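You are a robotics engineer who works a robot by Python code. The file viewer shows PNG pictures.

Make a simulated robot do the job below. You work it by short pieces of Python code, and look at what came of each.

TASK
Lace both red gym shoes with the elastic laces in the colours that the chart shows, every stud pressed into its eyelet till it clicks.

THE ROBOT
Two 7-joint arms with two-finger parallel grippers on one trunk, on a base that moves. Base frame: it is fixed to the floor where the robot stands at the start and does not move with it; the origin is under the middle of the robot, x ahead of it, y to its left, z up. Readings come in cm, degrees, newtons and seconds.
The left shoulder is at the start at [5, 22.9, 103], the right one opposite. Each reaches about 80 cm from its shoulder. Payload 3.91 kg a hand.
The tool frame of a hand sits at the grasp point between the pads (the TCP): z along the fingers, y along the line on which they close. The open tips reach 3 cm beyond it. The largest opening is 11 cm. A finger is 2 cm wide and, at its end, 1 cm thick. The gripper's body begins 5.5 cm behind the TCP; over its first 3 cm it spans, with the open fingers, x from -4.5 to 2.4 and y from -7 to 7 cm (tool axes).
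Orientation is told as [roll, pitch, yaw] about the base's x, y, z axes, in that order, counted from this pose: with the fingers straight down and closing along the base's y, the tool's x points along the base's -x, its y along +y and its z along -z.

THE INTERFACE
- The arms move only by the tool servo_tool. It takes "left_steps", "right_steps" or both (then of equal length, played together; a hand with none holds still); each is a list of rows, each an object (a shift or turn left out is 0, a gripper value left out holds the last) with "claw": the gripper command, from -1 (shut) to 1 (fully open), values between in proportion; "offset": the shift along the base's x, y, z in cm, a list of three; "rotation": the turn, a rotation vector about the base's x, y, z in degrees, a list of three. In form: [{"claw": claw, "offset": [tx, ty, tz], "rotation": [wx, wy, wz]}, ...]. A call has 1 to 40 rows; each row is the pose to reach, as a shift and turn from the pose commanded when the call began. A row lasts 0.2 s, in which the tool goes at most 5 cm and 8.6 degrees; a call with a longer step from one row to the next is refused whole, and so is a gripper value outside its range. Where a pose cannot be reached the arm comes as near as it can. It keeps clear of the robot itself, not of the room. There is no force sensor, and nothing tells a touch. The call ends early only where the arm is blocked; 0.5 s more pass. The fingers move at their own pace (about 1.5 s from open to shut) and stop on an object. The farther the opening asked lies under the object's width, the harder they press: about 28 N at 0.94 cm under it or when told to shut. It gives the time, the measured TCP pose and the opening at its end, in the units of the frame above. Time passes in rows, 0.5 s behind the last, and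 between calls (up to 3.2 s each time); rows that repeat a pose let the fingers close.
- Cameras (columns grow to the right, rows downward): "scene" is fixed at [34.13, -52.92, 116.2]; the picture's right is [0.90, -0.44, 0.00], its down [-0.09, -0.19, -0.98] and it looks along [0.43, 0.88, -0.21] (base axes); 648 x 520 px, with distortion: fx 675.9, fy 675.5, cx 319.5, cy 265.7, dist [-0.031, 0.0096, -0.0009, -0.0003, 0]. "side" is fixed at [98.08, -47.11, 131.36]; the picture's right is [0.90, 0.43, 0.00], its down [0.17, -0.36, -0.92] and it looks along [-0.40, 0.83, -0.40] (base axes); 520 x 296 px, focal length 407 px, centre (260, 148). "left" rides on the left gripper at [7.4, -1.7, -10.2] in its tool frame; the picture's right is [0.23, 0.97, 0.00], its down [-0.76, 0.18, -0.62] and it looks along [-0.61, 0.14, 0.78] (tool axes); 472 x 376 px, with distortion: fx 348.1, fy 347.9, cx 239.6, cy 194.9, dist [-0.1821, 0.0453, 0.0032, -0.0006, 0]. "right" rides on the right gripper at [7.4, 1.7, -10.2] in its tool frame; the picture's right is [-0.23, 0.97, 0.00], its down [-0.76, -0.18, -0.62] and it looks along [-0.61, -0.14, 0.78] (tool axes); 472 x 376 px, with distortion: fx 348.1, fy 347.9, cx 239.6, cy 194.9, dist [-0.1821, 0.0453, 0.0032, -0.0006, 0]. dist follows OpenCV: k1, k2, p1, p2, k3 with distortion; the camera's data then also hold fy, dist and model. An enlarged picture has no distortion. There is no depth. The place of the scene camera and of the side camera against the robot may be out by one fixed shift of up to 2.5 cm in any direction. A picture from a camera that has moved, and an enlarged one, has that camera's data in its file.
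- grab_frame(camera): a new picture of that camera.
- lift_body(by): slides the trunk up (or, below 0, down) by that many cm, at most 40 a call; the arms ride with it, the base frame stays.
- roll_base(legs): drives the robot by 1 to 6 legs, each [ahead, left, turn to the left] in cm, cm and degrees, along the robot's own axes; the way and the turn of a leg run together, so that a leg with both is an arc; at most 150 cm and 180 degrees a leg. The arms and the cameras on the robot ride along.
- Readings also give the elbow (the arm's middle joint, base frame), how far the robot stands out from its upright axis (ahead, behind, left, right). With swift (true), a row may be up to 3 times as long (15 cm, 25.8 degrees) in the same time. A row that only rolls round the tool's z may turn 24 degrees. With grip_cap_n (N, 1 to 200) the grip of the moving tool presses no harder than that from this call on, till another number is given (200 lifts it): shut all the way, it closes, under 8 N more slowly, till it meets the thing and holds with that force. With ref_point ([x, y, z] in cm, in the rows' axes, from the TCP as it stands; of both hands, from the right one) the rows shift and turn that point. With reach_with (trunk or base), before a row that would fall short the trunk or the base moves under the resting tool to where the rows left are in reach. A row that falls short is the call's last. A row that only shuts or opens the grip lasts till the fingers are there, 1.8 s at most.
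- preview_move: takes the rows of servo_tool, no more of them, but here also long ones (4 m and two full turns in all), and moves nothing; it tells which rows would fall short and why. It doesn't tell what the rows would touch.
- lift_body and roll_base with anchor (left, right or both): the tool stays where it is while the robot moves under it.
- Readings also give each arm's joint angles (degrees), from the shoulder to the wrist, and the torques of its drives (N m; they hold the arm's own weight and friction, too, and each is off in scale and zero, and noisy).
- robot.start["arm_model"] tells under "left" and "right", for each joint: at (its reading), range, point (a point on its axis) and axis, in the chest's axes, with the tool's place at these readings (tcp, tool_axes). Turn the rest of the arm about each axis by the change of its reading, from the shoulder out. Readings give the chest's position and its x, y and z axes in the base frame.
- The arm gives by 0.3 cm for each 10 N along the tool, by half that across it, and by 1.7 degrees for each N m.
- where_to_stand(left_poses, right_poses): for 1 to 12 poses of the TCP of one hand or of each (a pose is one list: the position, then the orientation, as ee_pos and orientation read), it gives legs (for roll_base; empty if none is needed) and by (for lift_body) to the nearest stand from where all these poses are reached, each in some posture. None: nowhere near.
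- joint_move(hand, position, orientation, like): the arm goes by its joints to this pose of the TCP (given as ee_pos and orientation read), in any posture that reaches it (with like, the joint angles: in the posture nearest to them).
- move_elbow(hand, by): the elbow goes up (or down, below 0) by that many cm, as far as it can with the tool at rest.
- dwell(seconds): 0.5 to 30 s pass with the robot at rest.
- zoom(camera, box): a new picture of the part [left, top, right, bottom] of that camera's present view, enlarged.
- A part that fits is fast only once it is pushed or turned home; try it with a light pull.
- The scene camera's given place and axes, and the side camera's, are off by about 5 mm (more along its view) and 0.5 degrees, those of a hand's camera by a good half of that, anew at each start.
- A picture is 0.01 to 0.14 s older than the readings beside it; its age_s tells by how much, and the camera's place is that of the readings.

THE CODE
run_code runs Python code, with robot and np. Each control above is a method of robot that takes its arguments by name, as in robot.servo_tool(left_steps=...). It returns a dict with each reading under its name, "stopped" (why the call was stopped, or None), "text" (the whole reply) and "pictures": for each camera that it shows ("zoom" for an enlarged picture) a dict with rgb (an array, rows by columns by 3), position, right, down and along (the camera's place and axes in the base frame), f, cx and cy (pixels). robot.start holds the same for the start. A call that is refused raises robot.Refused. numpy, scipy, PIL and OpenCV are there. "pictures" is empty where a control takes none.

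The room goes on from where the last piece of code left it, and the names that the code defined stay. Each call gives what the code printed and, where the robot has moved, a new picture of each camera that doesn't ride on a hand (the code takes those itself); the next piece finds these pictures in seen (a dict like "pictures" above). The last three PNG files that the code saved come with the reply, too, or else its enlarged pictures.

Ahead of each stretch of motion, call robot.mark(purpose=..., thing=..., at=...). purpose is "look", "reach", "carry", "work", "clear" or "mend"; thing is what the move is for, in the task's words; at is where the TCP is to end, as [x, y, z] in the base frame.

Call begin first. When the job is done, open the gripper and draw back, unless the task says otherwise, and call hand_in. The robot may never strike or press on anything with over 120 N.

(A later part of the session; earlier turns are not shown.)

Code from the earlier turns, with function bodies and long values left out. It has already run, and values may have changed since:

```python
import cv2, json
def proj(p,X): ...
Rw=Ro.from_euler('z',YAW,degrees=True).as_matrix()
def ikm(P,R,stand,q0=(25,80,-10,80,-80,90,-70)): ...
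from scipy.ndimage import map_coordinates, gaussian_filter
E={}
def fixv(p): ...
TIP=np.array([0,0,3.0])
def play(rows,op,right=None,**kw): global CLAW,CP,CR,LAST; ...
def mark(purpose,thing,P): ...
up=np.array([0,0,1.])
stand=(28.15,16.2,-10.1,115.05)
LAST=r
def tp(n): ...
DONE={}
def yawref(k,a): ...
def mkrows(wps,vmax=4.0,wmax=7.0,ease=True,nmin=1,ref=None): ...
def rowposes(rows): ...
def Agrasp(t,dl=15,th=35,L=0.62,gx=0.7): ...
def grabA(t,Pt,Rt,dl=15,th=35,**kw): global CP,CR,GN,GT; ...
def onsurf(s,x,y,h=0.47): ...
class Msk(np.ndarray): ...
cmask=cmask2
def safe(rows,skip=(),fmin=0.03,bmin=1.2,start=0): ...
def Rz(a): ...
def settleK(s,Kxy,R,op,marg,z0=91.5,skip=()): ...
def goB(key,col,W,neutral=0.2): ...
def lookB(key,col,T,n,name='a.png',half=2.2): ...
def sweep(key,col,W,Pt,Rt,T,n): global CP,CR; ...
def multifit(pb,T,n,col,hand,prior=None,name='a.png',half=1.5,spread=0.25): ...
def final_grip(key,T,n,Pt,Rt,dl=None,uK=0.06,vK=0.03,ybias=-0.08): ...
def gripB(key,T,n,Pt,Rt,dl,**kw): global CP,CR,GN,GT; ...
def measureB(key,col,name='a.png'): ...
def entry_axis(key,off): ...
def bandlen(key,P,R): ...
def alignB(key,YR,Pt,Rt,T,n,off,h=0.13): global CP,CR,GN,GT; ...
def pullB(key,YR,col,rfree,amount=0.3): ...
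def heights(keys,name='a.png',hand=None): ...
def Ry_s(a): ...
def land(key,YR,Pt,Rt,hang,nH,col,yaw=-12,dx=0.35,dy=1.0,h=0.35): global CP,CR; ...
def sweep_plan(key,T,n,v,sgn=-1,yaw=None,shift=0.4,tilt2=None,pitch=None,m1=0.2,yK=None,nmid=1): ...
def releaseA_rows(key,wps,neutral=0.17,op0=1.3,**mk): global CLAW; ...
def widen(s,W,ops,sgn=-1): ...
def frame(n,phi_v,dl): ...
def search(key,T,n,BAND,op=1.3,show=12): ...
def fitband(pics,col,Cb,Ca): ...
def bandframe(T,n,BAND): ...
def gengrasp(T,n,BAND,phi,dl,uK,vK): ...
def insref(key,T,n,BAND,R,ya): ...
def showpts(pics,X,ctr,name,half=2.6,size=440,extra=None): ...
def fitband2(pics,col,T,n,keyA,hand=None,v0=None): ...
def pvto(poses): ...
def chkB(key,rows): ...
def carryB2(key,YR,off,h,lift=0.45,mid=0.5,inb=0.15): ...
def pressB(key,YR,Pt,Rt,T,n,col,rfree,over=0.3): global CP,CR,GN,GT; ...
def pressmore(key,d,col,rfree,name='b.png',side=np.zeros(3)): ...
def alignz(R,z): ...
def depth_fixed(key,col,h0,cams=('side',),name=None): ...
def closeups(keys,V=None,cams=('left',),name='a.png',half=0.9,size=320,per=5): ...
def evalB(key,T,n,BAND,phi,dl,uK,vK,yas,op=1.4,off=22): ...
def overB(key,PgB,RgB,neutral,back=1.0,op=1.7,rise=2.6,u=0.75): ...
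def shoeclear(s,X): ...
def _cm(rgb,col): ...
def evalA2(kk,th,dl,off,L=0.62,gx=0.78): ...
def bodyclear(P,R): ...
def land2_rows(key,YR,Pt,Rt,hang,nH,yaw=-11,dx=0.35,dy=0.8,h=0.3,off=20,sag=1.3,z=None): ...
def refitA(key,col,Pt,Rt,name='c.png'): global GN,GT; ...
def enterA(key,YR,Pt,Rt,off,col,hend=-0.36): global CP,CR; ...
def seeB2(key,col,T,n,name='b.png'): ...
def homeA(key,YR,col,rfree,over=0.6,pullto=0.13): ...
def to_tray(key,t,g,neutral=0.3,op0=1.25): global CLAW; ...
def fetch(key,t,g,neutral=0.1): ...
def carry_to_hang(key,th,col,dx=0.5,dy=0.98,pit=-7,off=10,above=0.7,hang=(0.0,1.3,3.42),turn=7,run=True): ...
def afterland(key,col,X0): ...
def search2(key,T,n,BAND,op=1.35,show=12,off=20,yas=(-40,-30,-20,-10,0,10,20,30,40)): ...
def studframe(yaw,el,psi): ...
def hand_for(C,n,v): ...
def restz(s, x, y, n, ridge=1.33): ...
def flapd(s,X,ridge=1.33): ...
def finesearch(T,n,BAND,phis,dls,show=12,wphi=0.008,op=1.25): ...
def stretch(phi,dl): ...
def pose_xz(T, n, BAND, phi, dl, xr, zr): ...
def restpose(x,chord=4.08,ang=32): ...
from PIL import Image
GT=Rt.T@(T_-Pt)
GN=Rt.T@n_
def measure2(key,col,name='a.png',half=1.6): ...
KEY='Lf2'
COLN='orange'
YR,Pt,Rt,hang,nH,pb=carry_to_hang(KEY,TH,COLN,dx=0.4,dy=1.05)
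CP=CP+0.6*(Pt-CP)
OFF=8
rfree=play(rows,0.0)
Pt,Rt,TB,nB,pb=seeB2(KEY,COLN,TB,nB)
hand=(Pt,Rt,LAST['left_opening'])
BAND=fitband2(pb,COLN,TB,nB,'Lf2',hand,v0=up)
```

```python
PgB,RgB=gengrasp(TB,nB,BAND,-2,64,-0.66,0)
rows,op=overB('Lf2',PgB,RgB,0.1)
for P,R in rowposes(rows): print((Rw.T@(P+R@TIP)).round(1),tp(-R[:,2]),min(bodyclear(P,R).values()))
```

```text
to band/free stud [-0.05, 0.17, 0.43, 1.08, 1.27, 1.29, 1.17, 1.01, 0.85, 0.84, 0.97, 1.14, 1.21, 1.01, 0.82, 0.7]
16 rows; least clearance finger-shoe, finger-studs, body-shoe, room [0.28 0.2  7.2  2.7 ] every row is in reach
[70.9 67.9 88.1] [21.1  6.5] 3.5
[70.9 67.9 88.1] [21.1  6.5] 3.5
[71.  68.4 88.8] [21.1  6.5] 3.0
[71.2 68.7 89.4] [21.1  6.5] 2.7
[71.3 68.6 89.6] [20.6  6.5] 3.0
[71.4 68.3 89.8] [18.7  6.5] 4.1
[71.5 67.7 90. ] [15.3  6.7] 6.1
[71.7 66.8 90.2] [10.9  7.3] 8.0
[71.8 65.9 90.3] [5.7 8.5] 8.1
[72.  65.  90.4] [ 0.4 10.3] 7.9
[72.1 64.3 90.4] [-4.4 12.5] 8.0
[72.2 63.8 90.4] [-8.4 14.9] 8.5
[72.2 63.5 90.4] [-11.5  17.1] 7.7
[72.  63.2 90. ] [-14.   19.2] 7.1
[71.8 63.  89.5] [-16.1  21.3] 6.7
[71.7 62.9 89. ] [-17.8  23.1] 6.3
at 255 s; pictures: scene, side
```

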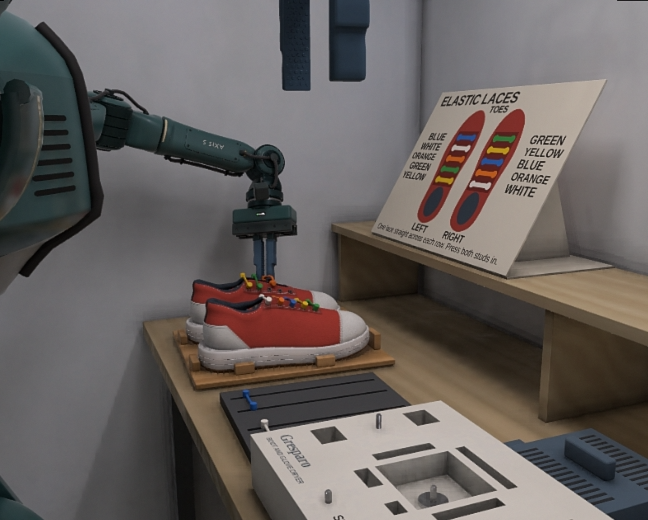

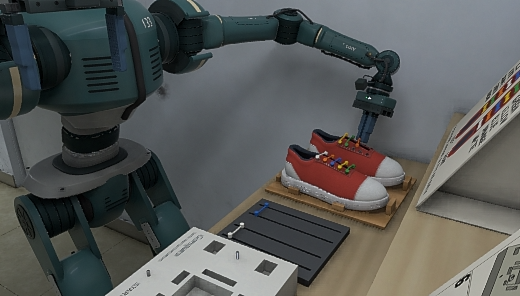

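```python
mark('reach','orange lace: its second stud',PgB)
play(rows,op); KEY='Ln2'
Pt,Rt,TB,nB,v,pb=lookB(KEY,COLN,TB,nB)
```

```text
t 259.3 rows 16 stop None | read-cmd [-0.18 -0.08  0.03] [-0.09  0.17  0.05] open 1.68 q [99.7, 52.7, -121.9, 76.1, -85.7, 96.1, -53.5] elbow [61.09, 57.61, 118.8]
shoe L [-0.08  0.05  0.   -0.2   0.13  0.14] n [5, 4] maxres 1.0
loc Ln0 Lf1 Ln2 Ln4 ex [ 0.1   0.08 -0.03] sd [0.03 0.03 0.04] maxres 2.1 true-cmd [ 0.01 -0.04  0.06] [-0.16  0.15 -0.02]
B [71.22 63.96 88.53] yaw 18 elev 4 band [0.25 0.15 0.96] inl 101 in tool [-0.44 -0.04  3.8 ] [ 0.89  0.   -0.46]
at 259 s; pictures: scene, side, a.png
```

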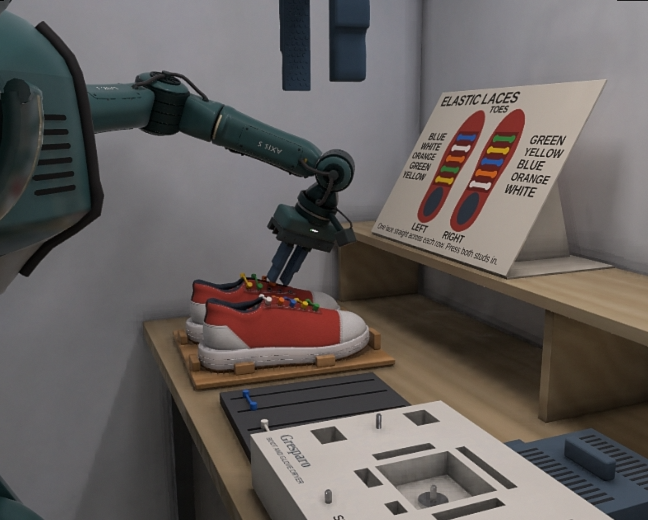

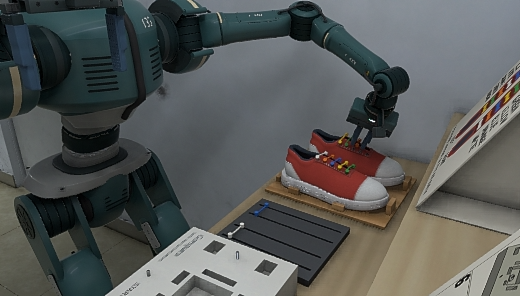

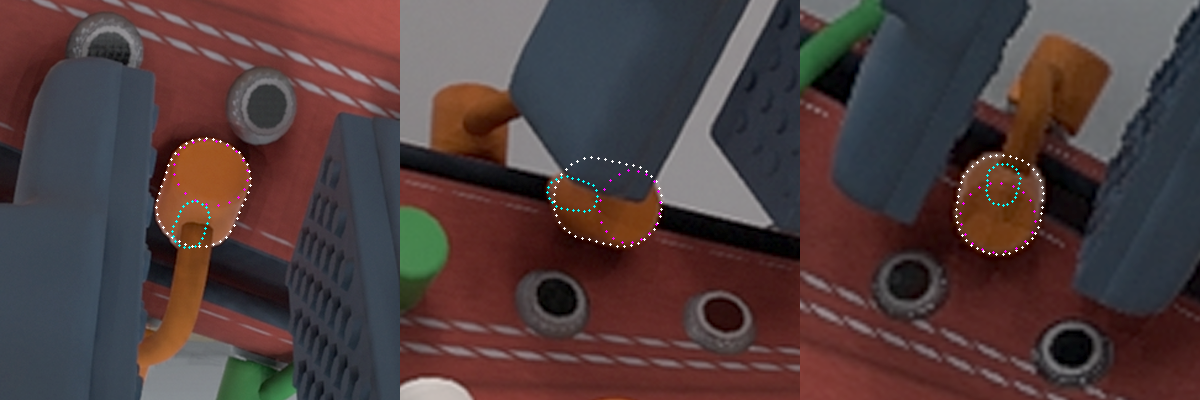

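```python
gripB(KEY,TB,nB,Pt,Rt,63,uK=0.23,vK=0,ybias=-0.04)
Pt,Rt,T_,n_,pb,e=measureB(KEY,COLN)
YR=yawref(KEY,-30)
wps,ref=carryB2(KEY,YR,23,0.24,lift=0.4,mid=0.55); rows,op=mkrows(wps,vmax=0.8,ref=ref); o=chkB(KEY,rows); safe(rows,(KEY,))
```

```text
delta 63 -> 63 shift [-0.03 -0.04  1.1 ] contact 0.6 clear [0.31, 0.3, 0.61, 0.87]
t 261.1 rows 6 stop None | read-cmd [-0.13  0.    0.04] [-0.06  0.08  0.33] open 0.73 q [98.8, 53.7, -122.0, 76.7, -86.1, 94.8, -53.4] elbow [60.8, 58.33, 118.74]
shoe L [-0.08  0.05  0.01 -0.15  0.19  0.03] n [3, 3] maxres 0.8
loc Ln0 Ln1 Ln4 ex [ 0.01  0.06 -0.1 ] sd [0.03 0.03 0.05] maxres 0.9 true-cmd [-0.11  0.03 -0.02] [-0.07  0.06  0.23]
inl 29 in tool [-0.44  0.01  2.71] [ 0.75  0.   -0.66] was [-0.4  0.   2.7] [ 0.89 -0.   -0.45] tip rel [ 0.42  1.27 -0.79] axis [-61.7  50.3] eyelet [-47.8  12.4]
finger, pin-surf, pin-obst, head-surf, band
[[0.64 0.3  1.2  0.31 3.71]
 [0.81 0.42 1.18 0.5  3.84]
 [0.91 0.44 1.02 0.62 4.01]
 [1.   0.44 0.8  0.74 4.21]
 [0.99 0.45 0.58 0.88 4.4 ]
 [0.91 0.46 0.43 0.98 4.53]
 [0.84 0.47 0.31 1.   4.61]
 [0.77 0.46 0.23 0.96 4.65]
 [0.71 0.45 0.19 0.9  4.66]
 [0.67 0.44 0.19 0.84 4.65]]
10 rows; least clearance finger-shoe, finger-studs, body-shoe, room [0.66 0.67 6.   4.6 ] every row is in reach
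at 261 s; pictures: scene, side, a.png
```

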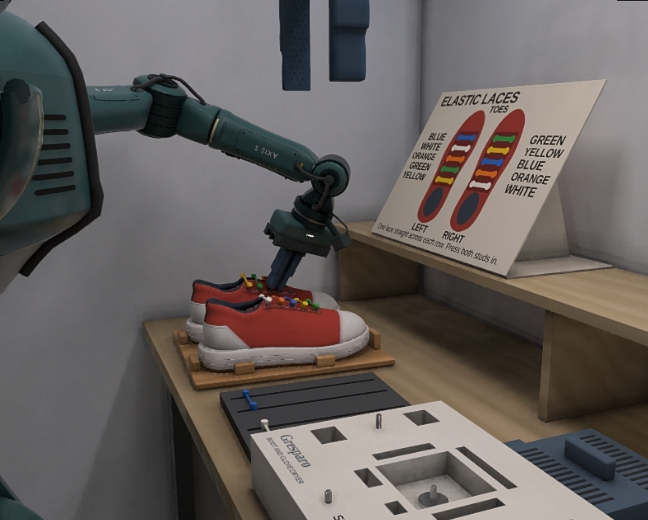

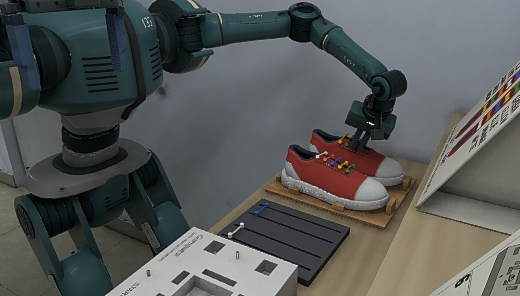

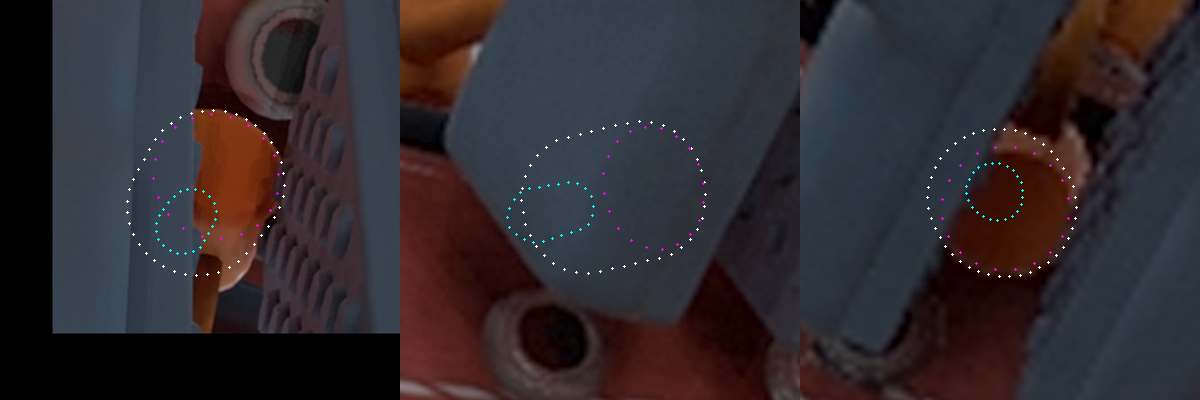

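```python
mark('carry','orange lace: second stud to its eyelet',wps[-1][0])
rfree=play(rows,0.0)
Pt,Rt,T_,n_,pb,e=measureB(KEY,COLN)
```

```text
t 263.7 rows 10 stop None | read-cmd [-0.1   0.07 -0.1 ] [-0.37 -0.04  0.15] open 0.73 q [81.5, 53.4, -104.9, 37.8, -49.7, 109.8, -120.8] elbow [60.92, 57.54, 113.1]
shoe L [-0.07  0.05  0.01 -0.13  0.18  0.01] n [4, 4] maxres 0.8
loc Ln0 Ln4 ex [ 0.05 -0.06 -0.08] sd [0.03 0.03 0.06] maxres 1.7 true-cmd [-0.02  0.07 -0.1 ] [-0.26  0.03  0.15]
inl 72 in tool [-0.35 -0.02  2.71] [ 0.93 -0.   -0.37] was [-0.4  0.   2.7] [ 0.89 -0.   -0.45] tip rel [0.05 0.2  0.15] axis [-29.7   4.2] eyelet [-47.8  12.3]
at 264 s; pictures: scene, side, a.png
```

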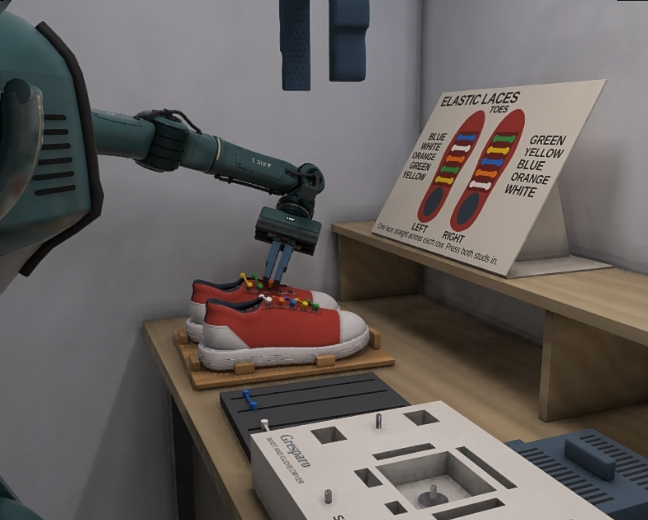

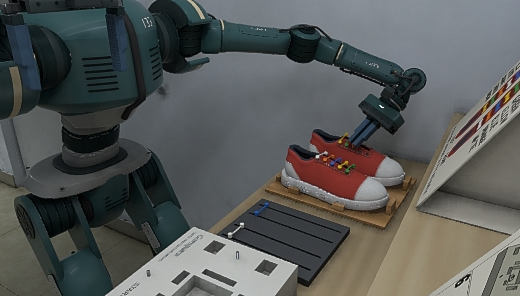

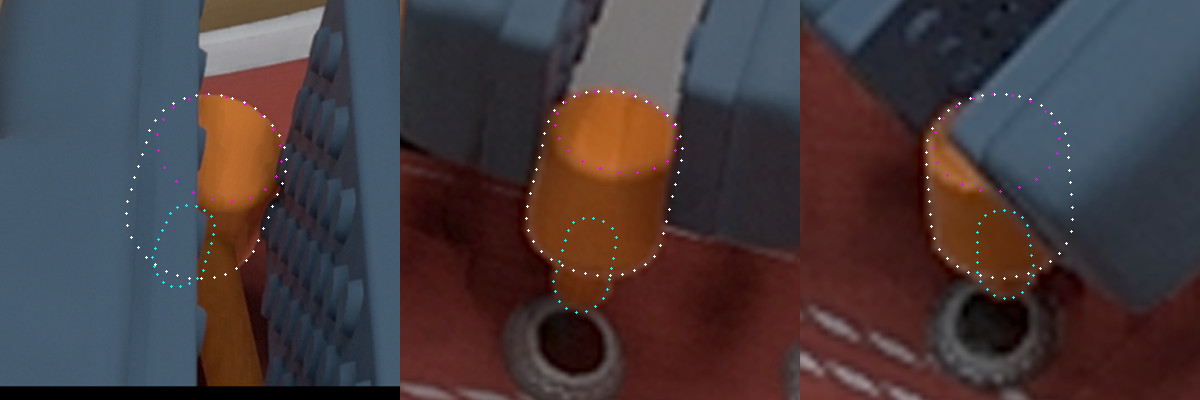

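```python
rfree=alignB(KEY,YR,Pt,Rt,T_,n_,off=19,h=0.12)
Pt,Rt,T_,n_,pb,e=measureB(KEY,COLN)
```

```text
band 4.61 -> 4.72 [0.79, 0.94, 0.52, 0.73] {'R': 8.3, 'L': 5.7, 'Rbox': 7.2, 'Lbox': 4.3, 'wall': 5.1, 'shelf': 4.1, 'dryer': 50.1}
t 264.6 rows 1 stop None | read-cmd [-0.05 -0.04  0.02] [ 0.51 -0.24 -0.05] open 0.73 q [80.4, 51.3, -105.1, 34.0, -49.2, 111.9, -120.5] elbow [61.32, 56.8, 112.56]
shoe L [-0.11  0.06  0.02 -0.13  0.16 -0.02] n [4, 4] maxres 0.9
loc Ln0 Ln4 ex [-0.02 -0.05 -0.06] sd [0.03 0.03 0.06] maxres 2.0 true-cmd [-0.04 -0.01 -0.  ] [ 0.48 -0.23 -0.11]
inl 74 in tool [-0.37 -0.01  2.72] [ 0.92 -0.   -0.38] was [-0.35 -0.02  2.71] [ 0.93 -0.   -0.37] tip rel [-0.   -0.02  0.09] axis [-29.1   7.2] eyelet [-47.8  12.3]
at 265 s; pictures: scene, side, a.png
```

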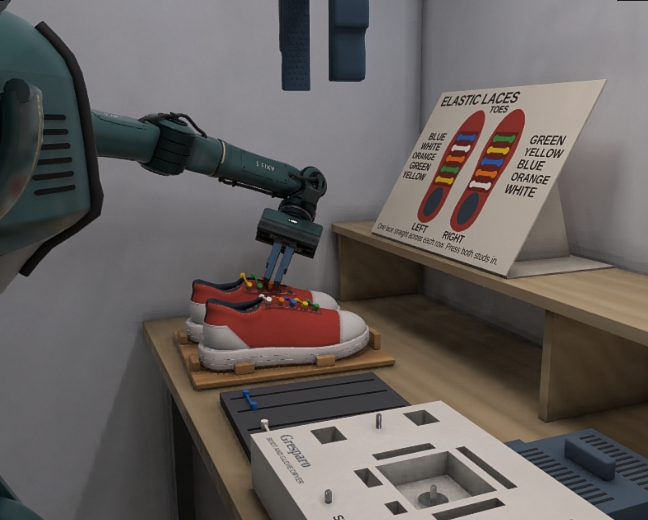

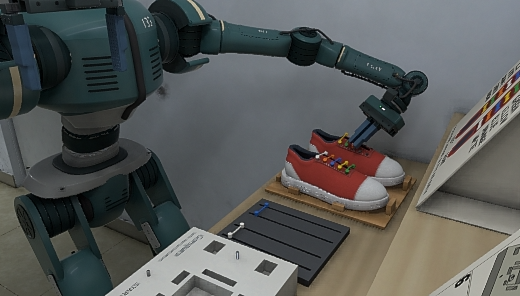

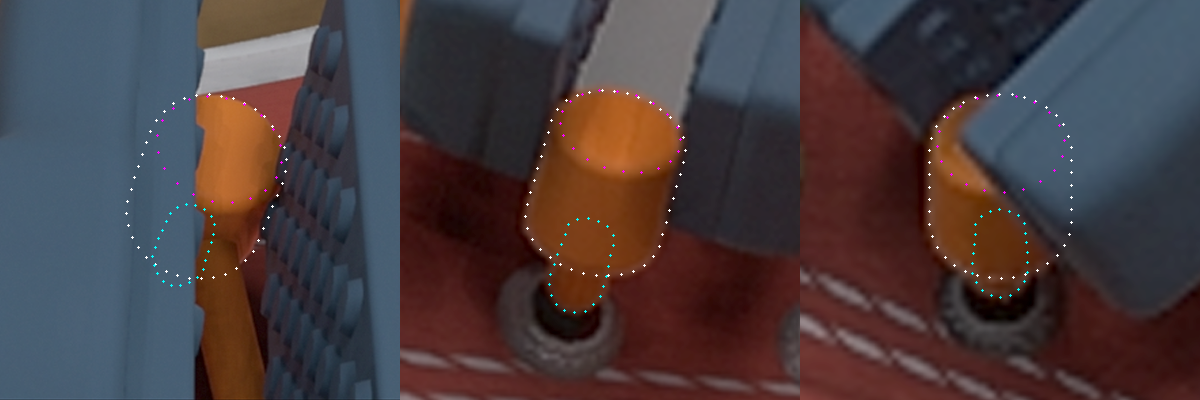

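```python
pressB(KEY,YR,Pt,Rt,T_,n_,COLN,rfree,over=0.62)
```

```text
off 19.1 end clear [0.39, 0.42, 0.27, 0.6] {'R': 7.9, 'L': 5.2, 'Rbox': 7.2, 'Lbox': 4.3, 'wall': 10.7, 'shelf': 3.8, 'dryer': 45.8}
t 266.0 rows 6 stop None | read-cmd [ 0.03 -0.44  0.31] [-0.35  0.51 -0.1 ] open 0.73 q [87.7, 52.6, -113.8, 47.6, -57.7, 103.9, -105.2] elbow [61.45, 57.6, 115.07]
  press force [ 2.59  7.51 -5.2 ] -8.9
shoe L [-0.1   0.1   0.01 -0.1   0.17 -0.11] n [3, 1] maxres 0.8
loc Ln0 Ln4 ex [-0.11 -0.09 -0.11] sd [0.03 0.03 0.06] maxres 1.7 true-cmd [ 0.07 -0.36  0.32] [-0.44  0.43  0.06]
  underside: outline [ 0.01 -0.01 -0.06] inl 43 by hand [ 0.01 -0.02 -0.08]
at 266 s; pictures: scene, side, b.png
```

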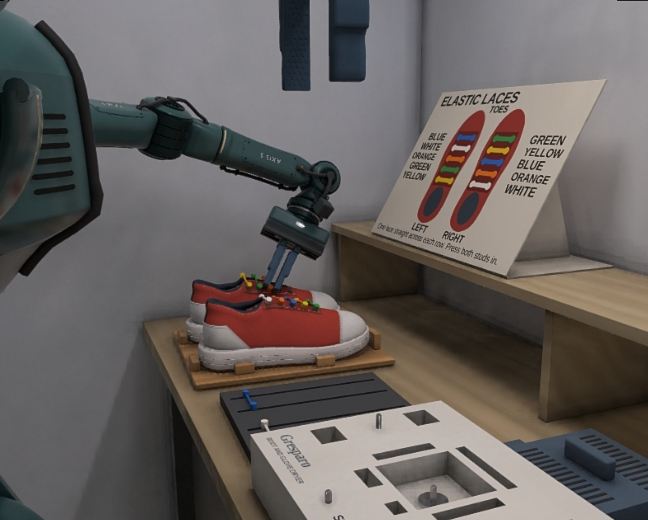

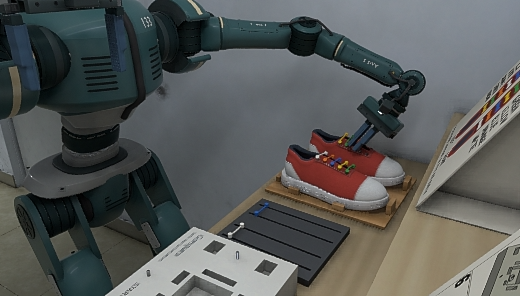

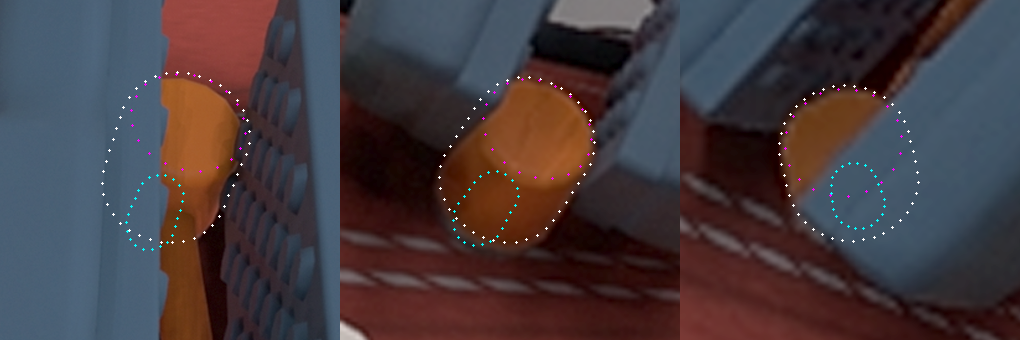

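```python
pullB(KEY,YR,COLN,rfree,amount=0.14)
DONE[KEY]=COLN
for th in (-24,-28,-31):
    for dl in (12,17,22):
        evalA2('Lf3',th,dl,10,gx=0.77)
for dl in (12,17,20):
    Pg,Rg,_,_=Agrasp('t20f',dl,-28,0.62,0.77); print(dl,bodyclear(Pg,Rg),ikm(Pg,Rg,stand,LAST['left_joint angles']))
```

```text
t 266.9 rows 2 stop None | read-cmd [-0.26 -0.07  0.  ] [0.08 0.27 0.11] open 0.73 q [88.3, 52.9, -113.7, 49.0, -58.1, 103.6, -104.1] elbow [61.14, 57.5, 115.5]
  pull force [2.27 0.51 4.44] 2.6
shoe L [-0.13  0.05  0.09 -0.17  0.16 -0.42] n [3, 2] maxres 1.1
  eyelet came along by 0.09
loc Ln0 Ln4 ex [-0.   -0.    0.06] sd [0.03 0.03 0.05] maxres 0.2 true-cmd [-0.01  0.1  -0.04] [0.02 0.21 0.1 ]
  underside: outline [ 0.   -0.02 -0.06] inl 46 by hand [ 0.03  0.01 -0.04]
Lf3 th -24 dl 12 [0.35, 0.43, 0.19, 0.89] 0.13 wall 4.8 L 7.3 shelf 9.3 lean [18.1 10.2] [  89.   66. -103.   57.  -66.   90. -127.] 0.0 [ 56.  63. 114.]
Lf3 th -24 dl 17 [0.33, 0.5, 0.13, 0.86] 0.07 wall 6.5 L 7.3 shelf 10.3 lean [13.7  7.6] [  89.   69. -100.   64.  -72.   88. -122.] 0.0 [ 55.  63. 114.]
Lf3 th -24 dl 22 [0.32, 0.56, 0.07, 0.81] 0.01 wall 8.3 L 6.8 shelf 10.8 lean [9.3 5.2] [  88.   72.  -98.   71.  -78.   85. -117.] 0.0 [ 54.  64. 114.]
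Lf3 th -28 dl 12 [0.35, 0.42, 0.27, 0.99] 0.25 wall 4.7 L 7.4 shelf 9.6 lean [18.5  9.4] [  88.   67. -102.   58.  -66.   90. -131.] 0.0 [ 56.  63. 114.]
Lf3 th -28 dl 17 [0.34, 0.5, 0.21, 0.95] 0.18 wall 6.3 L 7.1 shelf 10.4 lean [14.3  6.6] [  88.   70.  -99.   65.  -72.   87. -126.] 0.0 [ 54.  64. 114.]
Lf3 th -28 dl 22 [0.32, 0.57, 0.15, 0.9] 0.12 wall 8.0 L 7.0 shelf 11.0 lean [10.1  3.9] [  87.   72.  -97.   71.  -78.   84. -121.] 0.0 [ 53.  64. 114.]
Lf3 th -31 dl 12 [0.36, 0.42, 0.34, 1.05] 0.33 wall 4.6 L 7.5 shelf 9.8 lean [18.8  8.9] [  87.   67. -101.   58.  -66.   90. -133.] 0.0 [ 55.  63. 114.]
Lf3 th -31 dl 17 [0.34, 0.51, 0.27, 1.01] 0.27 wall 6.1 L 7.0 shelf 10.5 lean [14.8  5.8] [  87.   71.  -98.   65.  -72.   86. -129.] 0.0 [ 54.  64. 114.]
Lf3 th -31 dl 22 [0.32, 0.58, 0.21, 0.96] 0.2 wall 7.8 L 7.0 shelf 11.2 lean [10.7  2.9] [  86.   73.  -95.   72.  -77.   84. -124.] 0.0 [ 53.  65. 114.]
12 {'R': 5.9, 'L': 5.9, 'Rbox': 5.9, 'Lbox': 5.9, 'wall': 52.6, 'shelf': 27.8, 'dryer': 5.2} (array([  85.,   24., -113.,  118., -110.,   82.,  -17.]), 0.0, array([ 67.,  43., 112.]))
17 {'R': 5.6, 'L': 5.6, 'Rbox': 5.6, 'Lbox': 5.6, 'wall': 53.5, 'shelf': 28.2, 'dryer': 4.2} (array([  87.,   19., -115.,  117., -109.,   85.,  -13.]), 0.0, array([ 68.,  41., 113.]))
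20 {'R': 5.5, 'L': 5.5, 'Rbox': 5.5, 'Lbox': 5.5, 'wall': 54.0, 'shelf': 28.4, 'dryer': 3.5} (array([  88.,   16., -117.,  116., -109.,   86.,  -11.]), 0.0, array([ 68.,  40., 113.]))
at 267 s; pictures: scene, side, a.png
```

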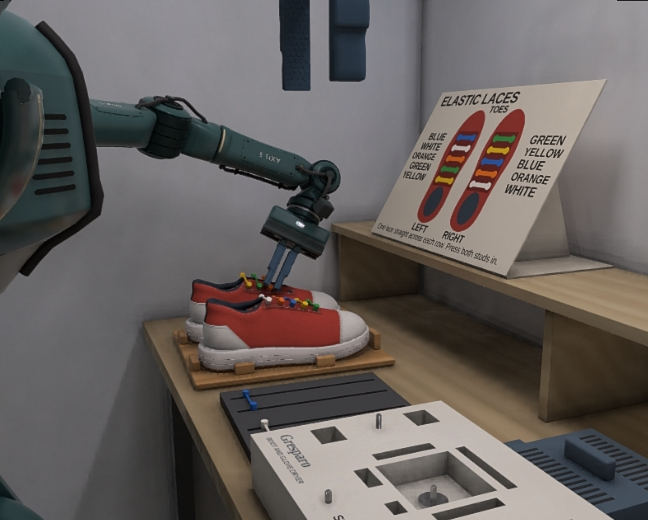

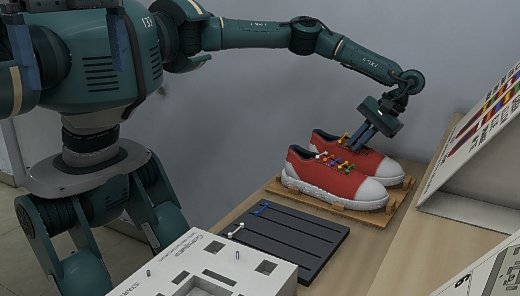

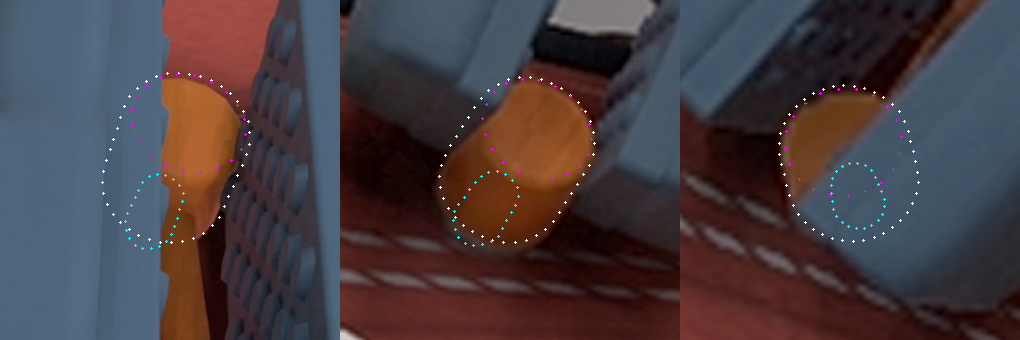

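```python
G=dict(dl=15,th=-28,L=0.62,gx=0.77)
Pt,Rt=fetch('Ln2','t20f',G,0.2)
```

```text
15 rows; least clearance finger-shoe, finger-studs, body-shoe, room [0.24 0.09 5.4  3.2 ] every row is in reach
15 rows; least clearance finger-shoe, finger-studs, body-shoe, room [1.04 1.9  6.6  5.6 ] every row is in reach
t 270.3 rows 15 stop None | read-cmd [-0.03 -0.16  0.11] [-0.05  0.27  0.25] open 1.93 q [91.6, 18.3, -119.5, 117.4, -106.2, 78.3, -12.1] elbow [68.36, 40.26, 116.3]
['t20f']
loc: ex [-0.01  0.18  0.03 -0.03 -0.    0.  ] maxres 0.1 true-cmd [ 0.1  -0.02  0.13] [-0.13  0.14  0.25]
shoe L [-0.1  -0.08  0.   -0.09  0.15 -0.52] n [1, 5] maxres 0.6
at 270 s; pictures: scene, side, b.png, c.png
```

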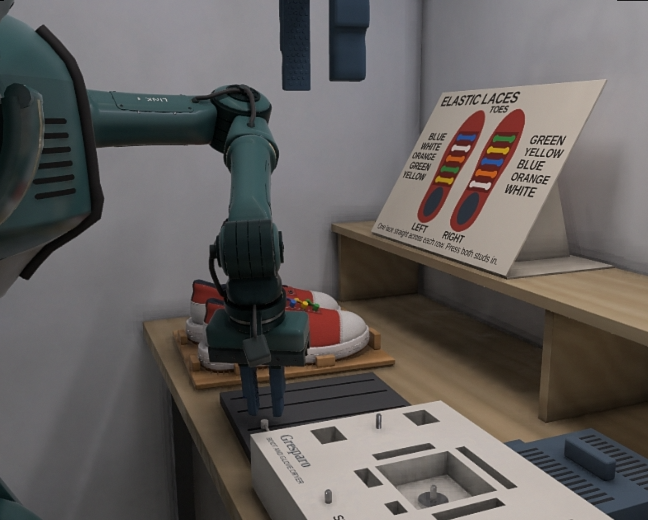

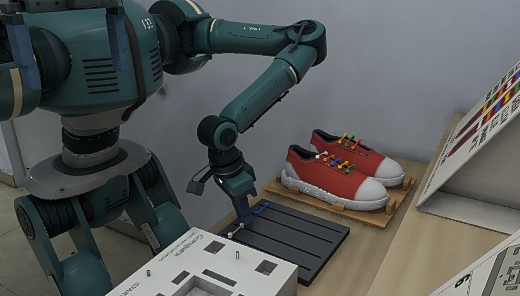

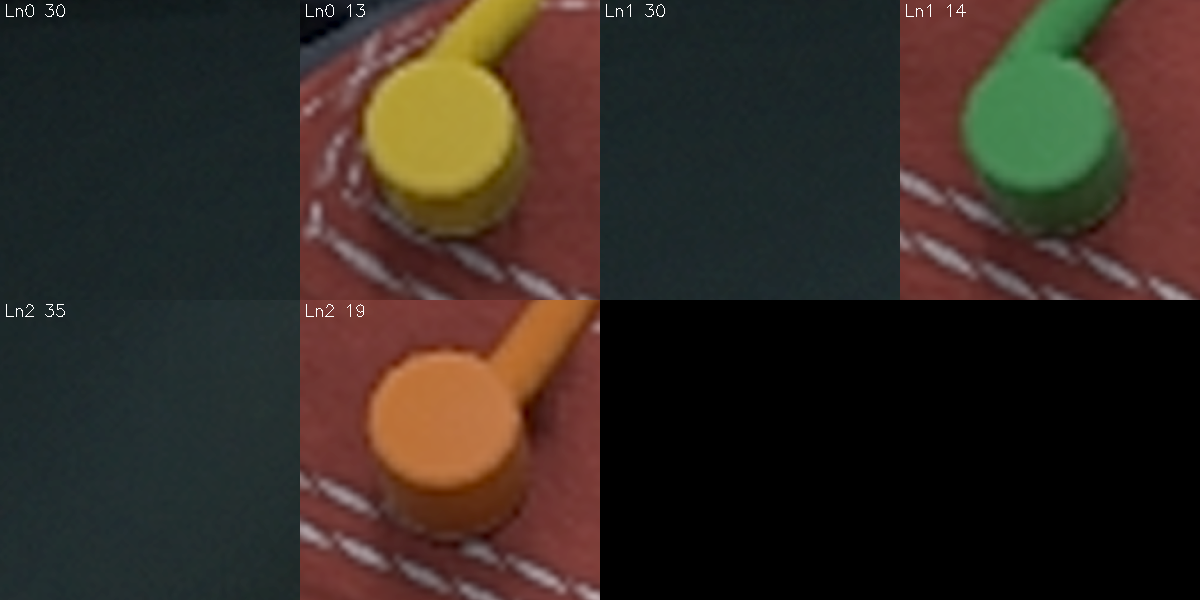

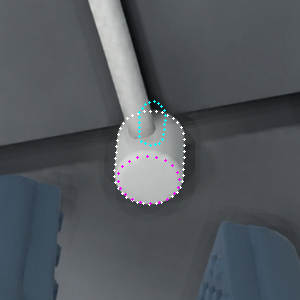

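```python
r=grabA('t20f',Pt,Rt,**G)
KEY='Lf3'; COLN='white'; TH=G['th']
```

```text
t 271.6 rows 4 stop None | read-cmd [-0.05 -0.07 -0.06] [-0.03  0.14 -0.27] open 0.74 q [90.0, 17.9, -120.6, 116.4, -108.2, 77.3, -12.1] elbow [68.42, 40.56, 115.5]
in hand [0.63 0.   2.4 ] [-0.26  0.   -0.97] plan [ 0.61 -0.    2.4 ] [-0.26  0.   -0.97] inl 24
at 272 s; pictures: scene, side, a.png
```

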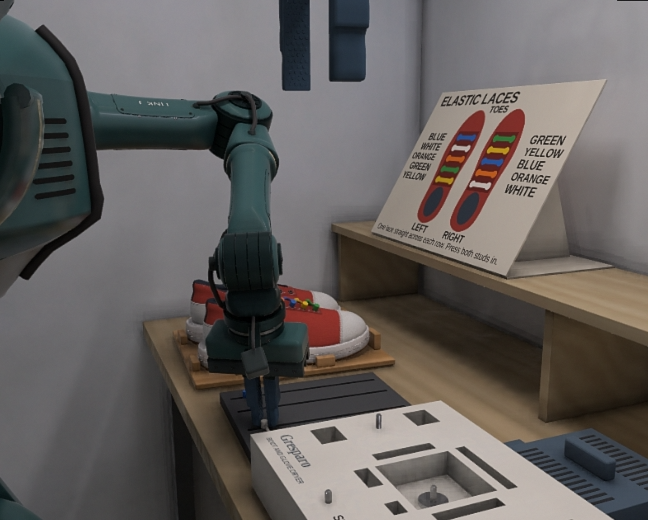

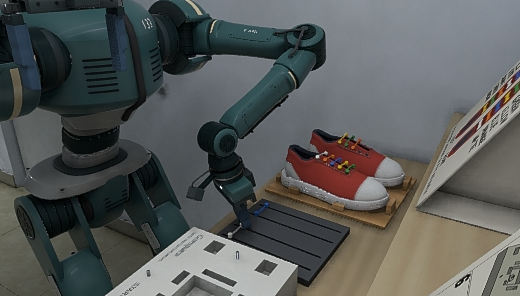

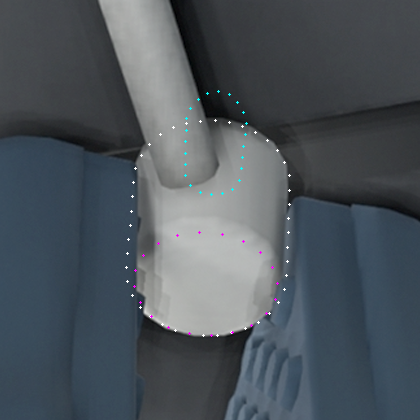

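```python
res=carry_to_hang(KEY,TH,COLN,dx=0.25,dy=1.1,run=False)
print(type(res), (len(res) if res is not None else None))
try:
    rows=res if isinstance(res[0],dict) else res[0]
    for P,R in rowposes(rows): print((Rw.T@(P+R@(GT-0.45*GN))).round(1),tp(-R[:,2]))
except Exception as e: print(e)
```

```text
14 rows; least clearance finger-shoe, finger-studs, body-shoe, room [1.16 3.08 6.7  6.  ] every row is in reach
hanging stud over shoes [7.6 7.3 3.1 2.9 5.2 6.1 2.6 0.7]
<class 'NoneType'> None
'NoneType' object is not subscriptable
at 272 s; pictures: scene, side
```

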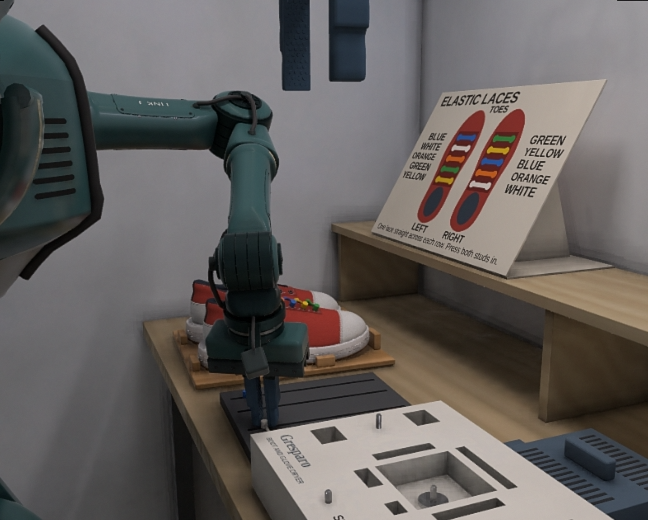

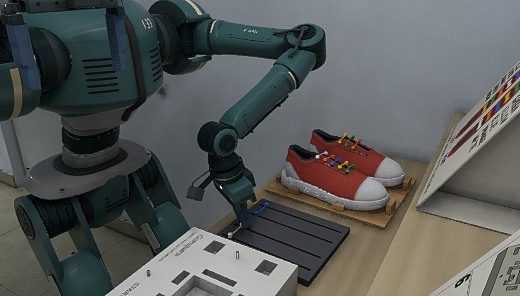

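```python
safe0=safe; keep={}
def safe(rows,*a,**k): keep['rows']=rows
carry_to_hang(KEY,TH,COLN,dx=0.25,dy=1.1,run=False); safe=safe0
for P,R in rowposes(keep['rows']): print((Rw.T@(P+R@(GT-0.45*GN))).round(1),tp(-R[:,2]))
```

```text
hanging stud over shoes [7.6 7.3 3.1 2.9 5.2 6.1 2.6 0.7]
[59.9 27.1 81.4] [-13.2  -7.2]
[60.  27.2 83.2] [-13.2  -7.1]
[60.9 28.7 85.7] [-12.4  -6.8]
[62.7 31.6 88.4] [-10.9  -6.1]
[64.4 34.9 90.7] [-9.4 -5.4]
[65.9 38.3 92.6] [-7.8 -4.7]
[67.3 42.1 94.3] [-6.1 -4. ]
[68.7 46.1 95.4] [-4.3 -3.2]
[69.9 50.  95.6] [-2.2 -2.4]
[71.1 53.9 95.4] [ 0.4 -1.3]
[72.1 57.6 95.1] [ 2.9 -0.4]
[72.6 60.9 94.7] [4.5 0.3]
[72.7 63.5 93.7] [5.2 0.5]
[72.6 65.7 92.3] [5.5 0.7]
at 272 s; pictures: none, as the robot has not moved
```

```python
YR,Pt,Rt,hang,nH,pb=carry_to_hang(KEY,TH,COLN,dx=0.25,dy=1.1)
```

```text
14 rows; least clearance finger-shoe, finger-studs, body-shoe, room [1.16 3.08 6.7  6.  ] every row is in reach
hanging stud over shoes [7.6 7.3 3.1 2.9 5.2 6.1 2.6 0.7]
t 274.9 rows 14 stop None | read-cmd [-0.2   0.13 -0.13] [ 0.    0.02 -0.17] open 0.74 q [103.3, 74.9, -111.9, 82.3, -79.7, 81.3, -106.4] elbow [51.76, 65.26, 118.5]
shoe L [-0.09 -0.08  0.01 -0.13  0.24 -0.57] n [5, 5] maxres 0.9
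loc Ln0 Lf0 Ln1 Lf1 Ln2 Lf2 Ln3 Ln4 ex [-0.01  0.03 -0.15] sd [0.04 0.03 0.04] maxres 1.9 true-cmd [-0.14  0.07  0.02] [-0.11  0.14 -0.31]
B centre [72.36 65.6  92.35] axis [-0.2   0.69  0.69] yaw(top to toe) -164 elev 44 band [ 0.05  0.71 -0.7 ] inl [25, 21, 18] over surf [4.13]
hang [-0.08 -0.13 -0.01]
at 275 s; pictures: scene, side, b.png
```

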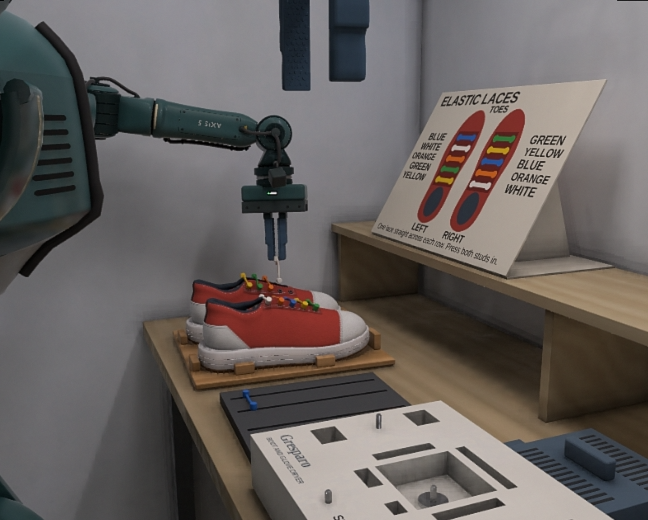

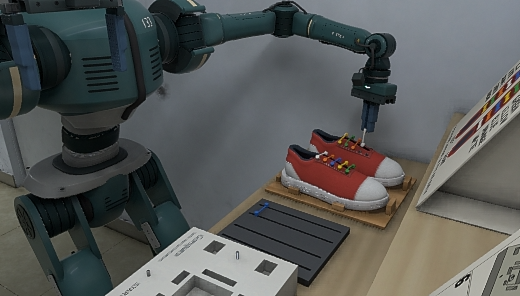

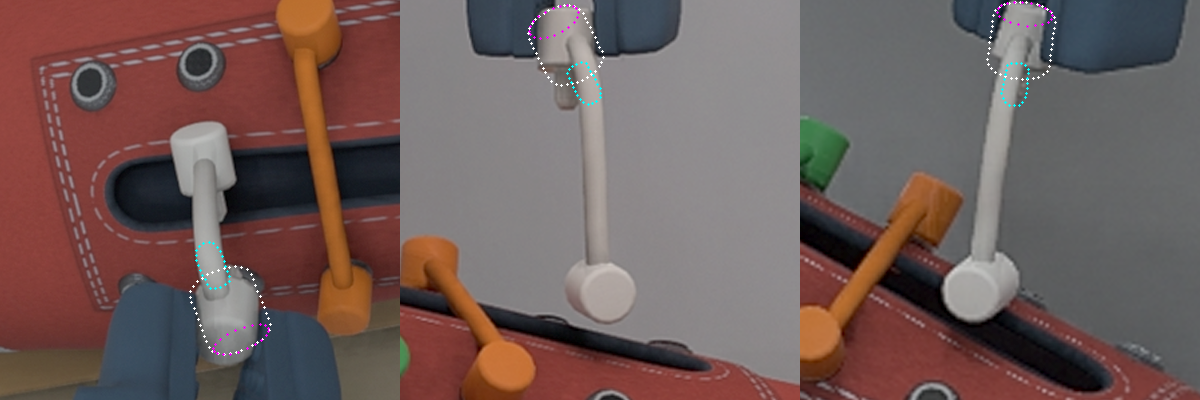

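```python
CA=Pt+Rt@(GT-0.45*GN); Cg=CA+Rw@np.array([0.17,-1.48,-3.4]); ng=Rw@np.array([-0.06,-0.99,0.1])
ims=[]
for p in pb:
    m=np.asarray(cmask(p['rgb'],'white')); ims.append(cv2.resize(np.hstack([p['rgb'],np.repeat((m*255).astype(np.uint8)[...,None],3,2)]),(1000,400)))
Image.fromarray(np.vstack(ims)).save('a.png')
for p in pb:
    u=proj(fixv(p),Cg)[0].astype(int); print(u,p['rgb'][u[1],u[0]],p['rgb'][u[1]-60,u[0]+60],p['rgb'].shape)
```

```text
[232 161] [142 143 141] [95 36 32] (376, 472, 3)
[329 302] [155 143 138] [118 115 116] (520, 648, 3)
[252 174] [148 147 145] [75 76 77] (296, 520, 3)
at 275 s; pictures: a.png
```

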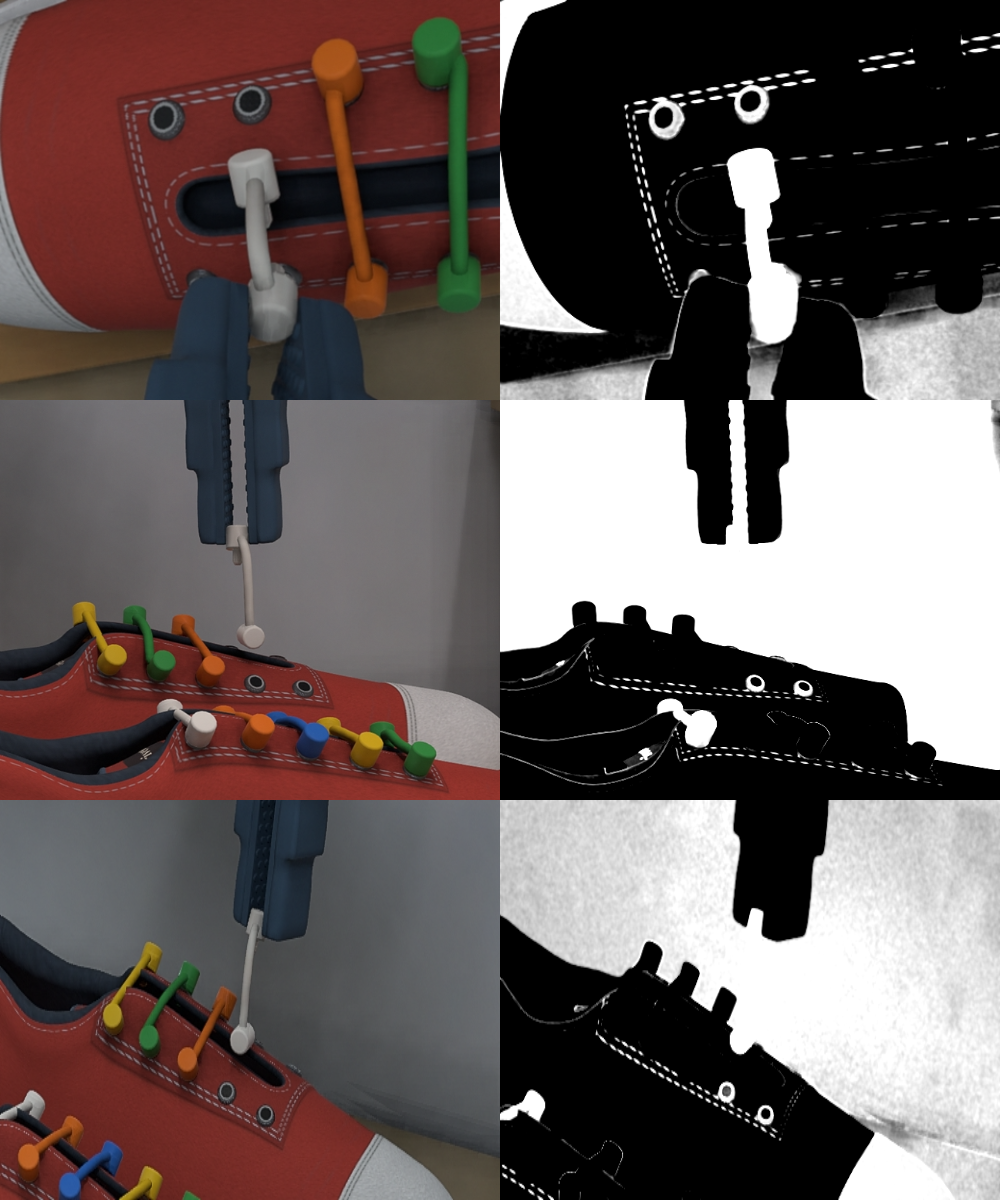

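```python
cmask_old=cmask
def cmask(rgb,col):
    m=cmask_old(rgb,col)
    if col!='white' or rgb.shape[:2]==(376,472): return m
    g=gaussian_filter(rgb.astype(float),(0.8,0.8,0)); H,W=g.shape[:2]
    big=cv2.erode((np.asarray(m)>0.4).astype(np.uint8),np.ones((5,5),np.uint8))>0; big[int(0.62*H):]=False
    if big.mean()<0.05: return m
    yy,xx=np.mgrid[:H,:W]; u=xx/W-.5; v=yy/H-.5; B=np.stack([u**i*v**j for i in range(4) for j in range(4-i)],-1)
    idx=np.flatnonzero(big)[::17]; A=B.reshape(-1,B.shape[-1])[idx]; Y=g.reshape(-1,3)[idx]; w=np.ones(len(idx))
    for _ in range(8):
        c=np.linalg.lstsq(A*w[:,None],Y*w[:,None],rcond=None)[0]; w=1/np.sqrt(1+(np.linalg.norm(A@c-Y,axis=1)/3)**2)**2
    d=g-B@c; lum=d.mean(2); ch=d[...,0]-d[...,2]
    s=np.sqrt((lum/10)**2+(ch/5.5)**2)
    out=(np.asarray(m)*np.clip(s-0.5,0,1)).view(Msk); out.rgb=m.rgb; return out
ims=[]
for p in pb[1:]:
    m=np.asarray(cmask(p['rgb'],'white')); ims.append(cv2.resize(np.hstack([p['rgb'],np.repeat((m*255).astype(np.uint8)[...,None],3,2)]),(1000,400)))
Image.fromarray(np.vstack(ims)).save('a.png')
TH_,nH=multifit(pb,Cg+0.45*ng,ng,'white',(Pt,Rt,0.74),name='b.png',half=1.5,spread=0.2)
hang=TH_-0.45*nH-CA; print(Rw.T@hang)
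```

```text
B [72.51 64.43 88.81] yaw 1 elev 4 inl [134, 133, 133, 133, 133] in tool [ 1.95 -0.7   6.5 ] [ 0.9  -0.44  0.02]
[ 0.07 -1.29 -3.55]
at 275 s; pictures: a.png, b.png
```

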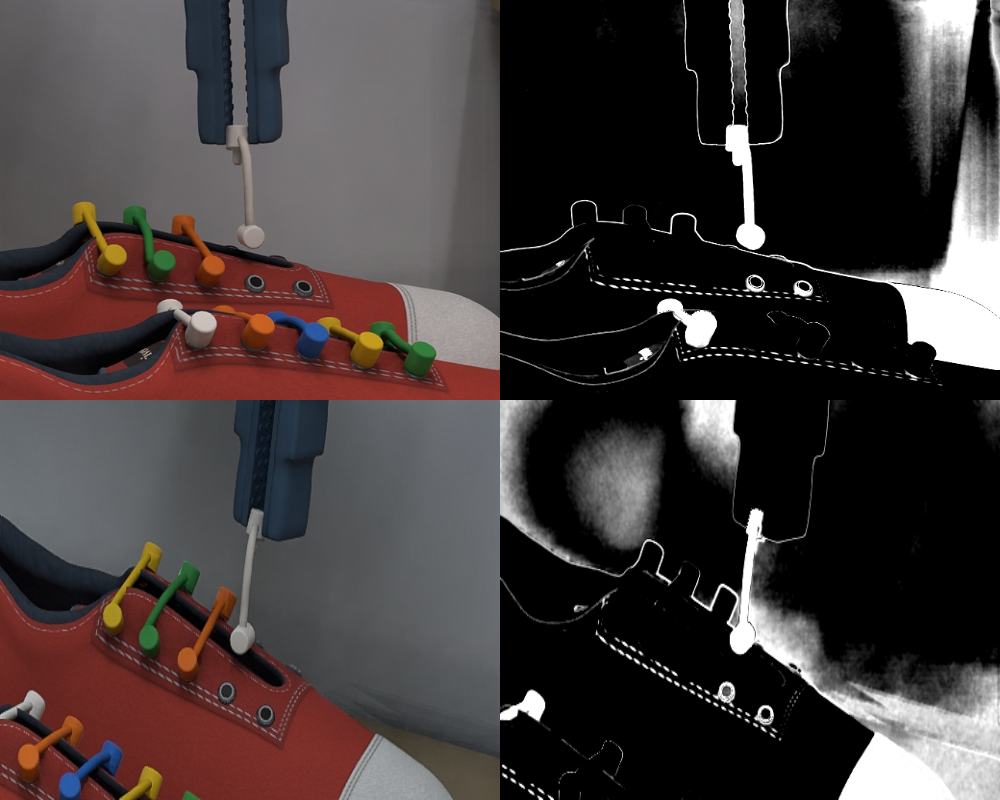

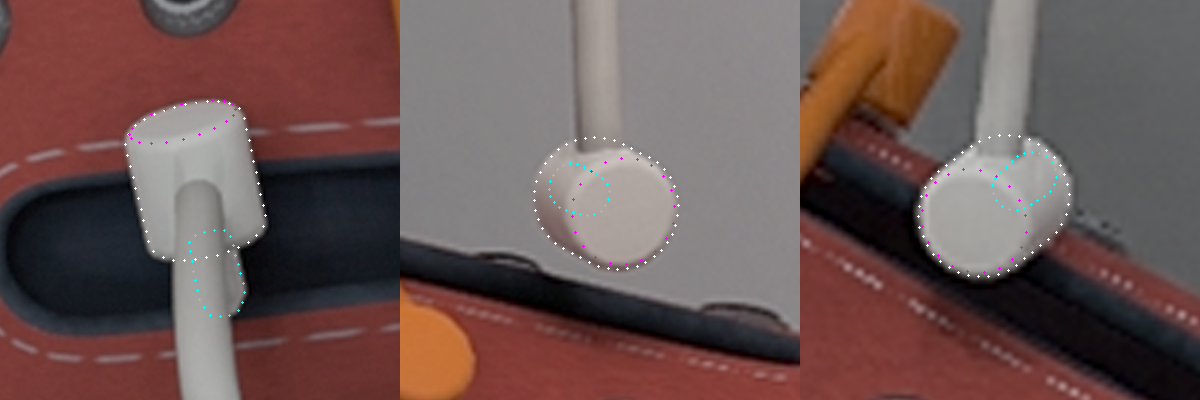

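```python
CP=CP+0.6*(Pt-CP); OFF=8
rows=land2_rows(KEY,YR,Pt,Rt,hang,nH,yaw=-1,dx=0.2,dy=1.02,off=OFF,h=0.28,sag=0.9); safe(rows)
q=Rw.T@E['Ln3']; print(q); X0=onsurf('L',q[0]+0.35,q[1]+0.95)
rfree=play(rows,0.0)
Pt,Rt,TB,nB,pb=afterland(KEY,COLN,X0)
```

```text
turn 0 B lands [72.55 64.29 88.22] hang 3.78 reach at hover 3.38 seated 3.02 pin over surface [2.93 2.66 2.34 1.91 1.44 1.01 0.67 0.48]
8 rows; least clearance finger-shoe, finger-studs, body-shoe, room [1.27 0.57 7.8  8.9 ] every row is in reach
[72.35 63.27 87.28]
t 276.9 rows 8 stop None | read-cmd [ 0.1  -0.1  -0.05] [ 0.13  0.11 -0.  ] open 0.74 q [97.5, 66.8, -115.0, 67.0, -72.4, 83.0, -122.1] elbow [55.85, 62.84, 117.54]
shoe L [-0.09 -0.08  0.01 -0.14  0.24 -0.57] n [5, 5] maxres 0.8
loc Lf0 Lf1 Lf2 Ln3 Ln4 ex [-0.04  0.06 -0.1 ] sd [0.03 0.03 0.04] maxres 2.3 true-cmd [ 0.11 -0.13  0.01] [ 0.09  0.12 -0.36]
tip rel [ 0.1  -0.11  0.27]
B centre [72.96 64.   88.07] axis [ 0.13 -0.96 -0.24] yaw(top to toe) 8 elev -14 band [ 0.28 -0.2   0.94] inl [142, 142, 75] over surf [0.55]
B [72.96 64.   88.07] yaw 8 elev -14 inl [142, 142, 142, 140, 140] in tool [ 3.77 -2.28  4.26] [ 0.69 -0.64  0.34]
A in tool [0.64 0.   2.39] [-0.25 -0.   -0.97] was [0.63 0.   2.4 ] [-0.26  0.   -0.97] inl 86 tip rel [ 0.1  -0.1   0.27]
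at 277 s; pictures: scene, side, a.png, b.png, c.png
```

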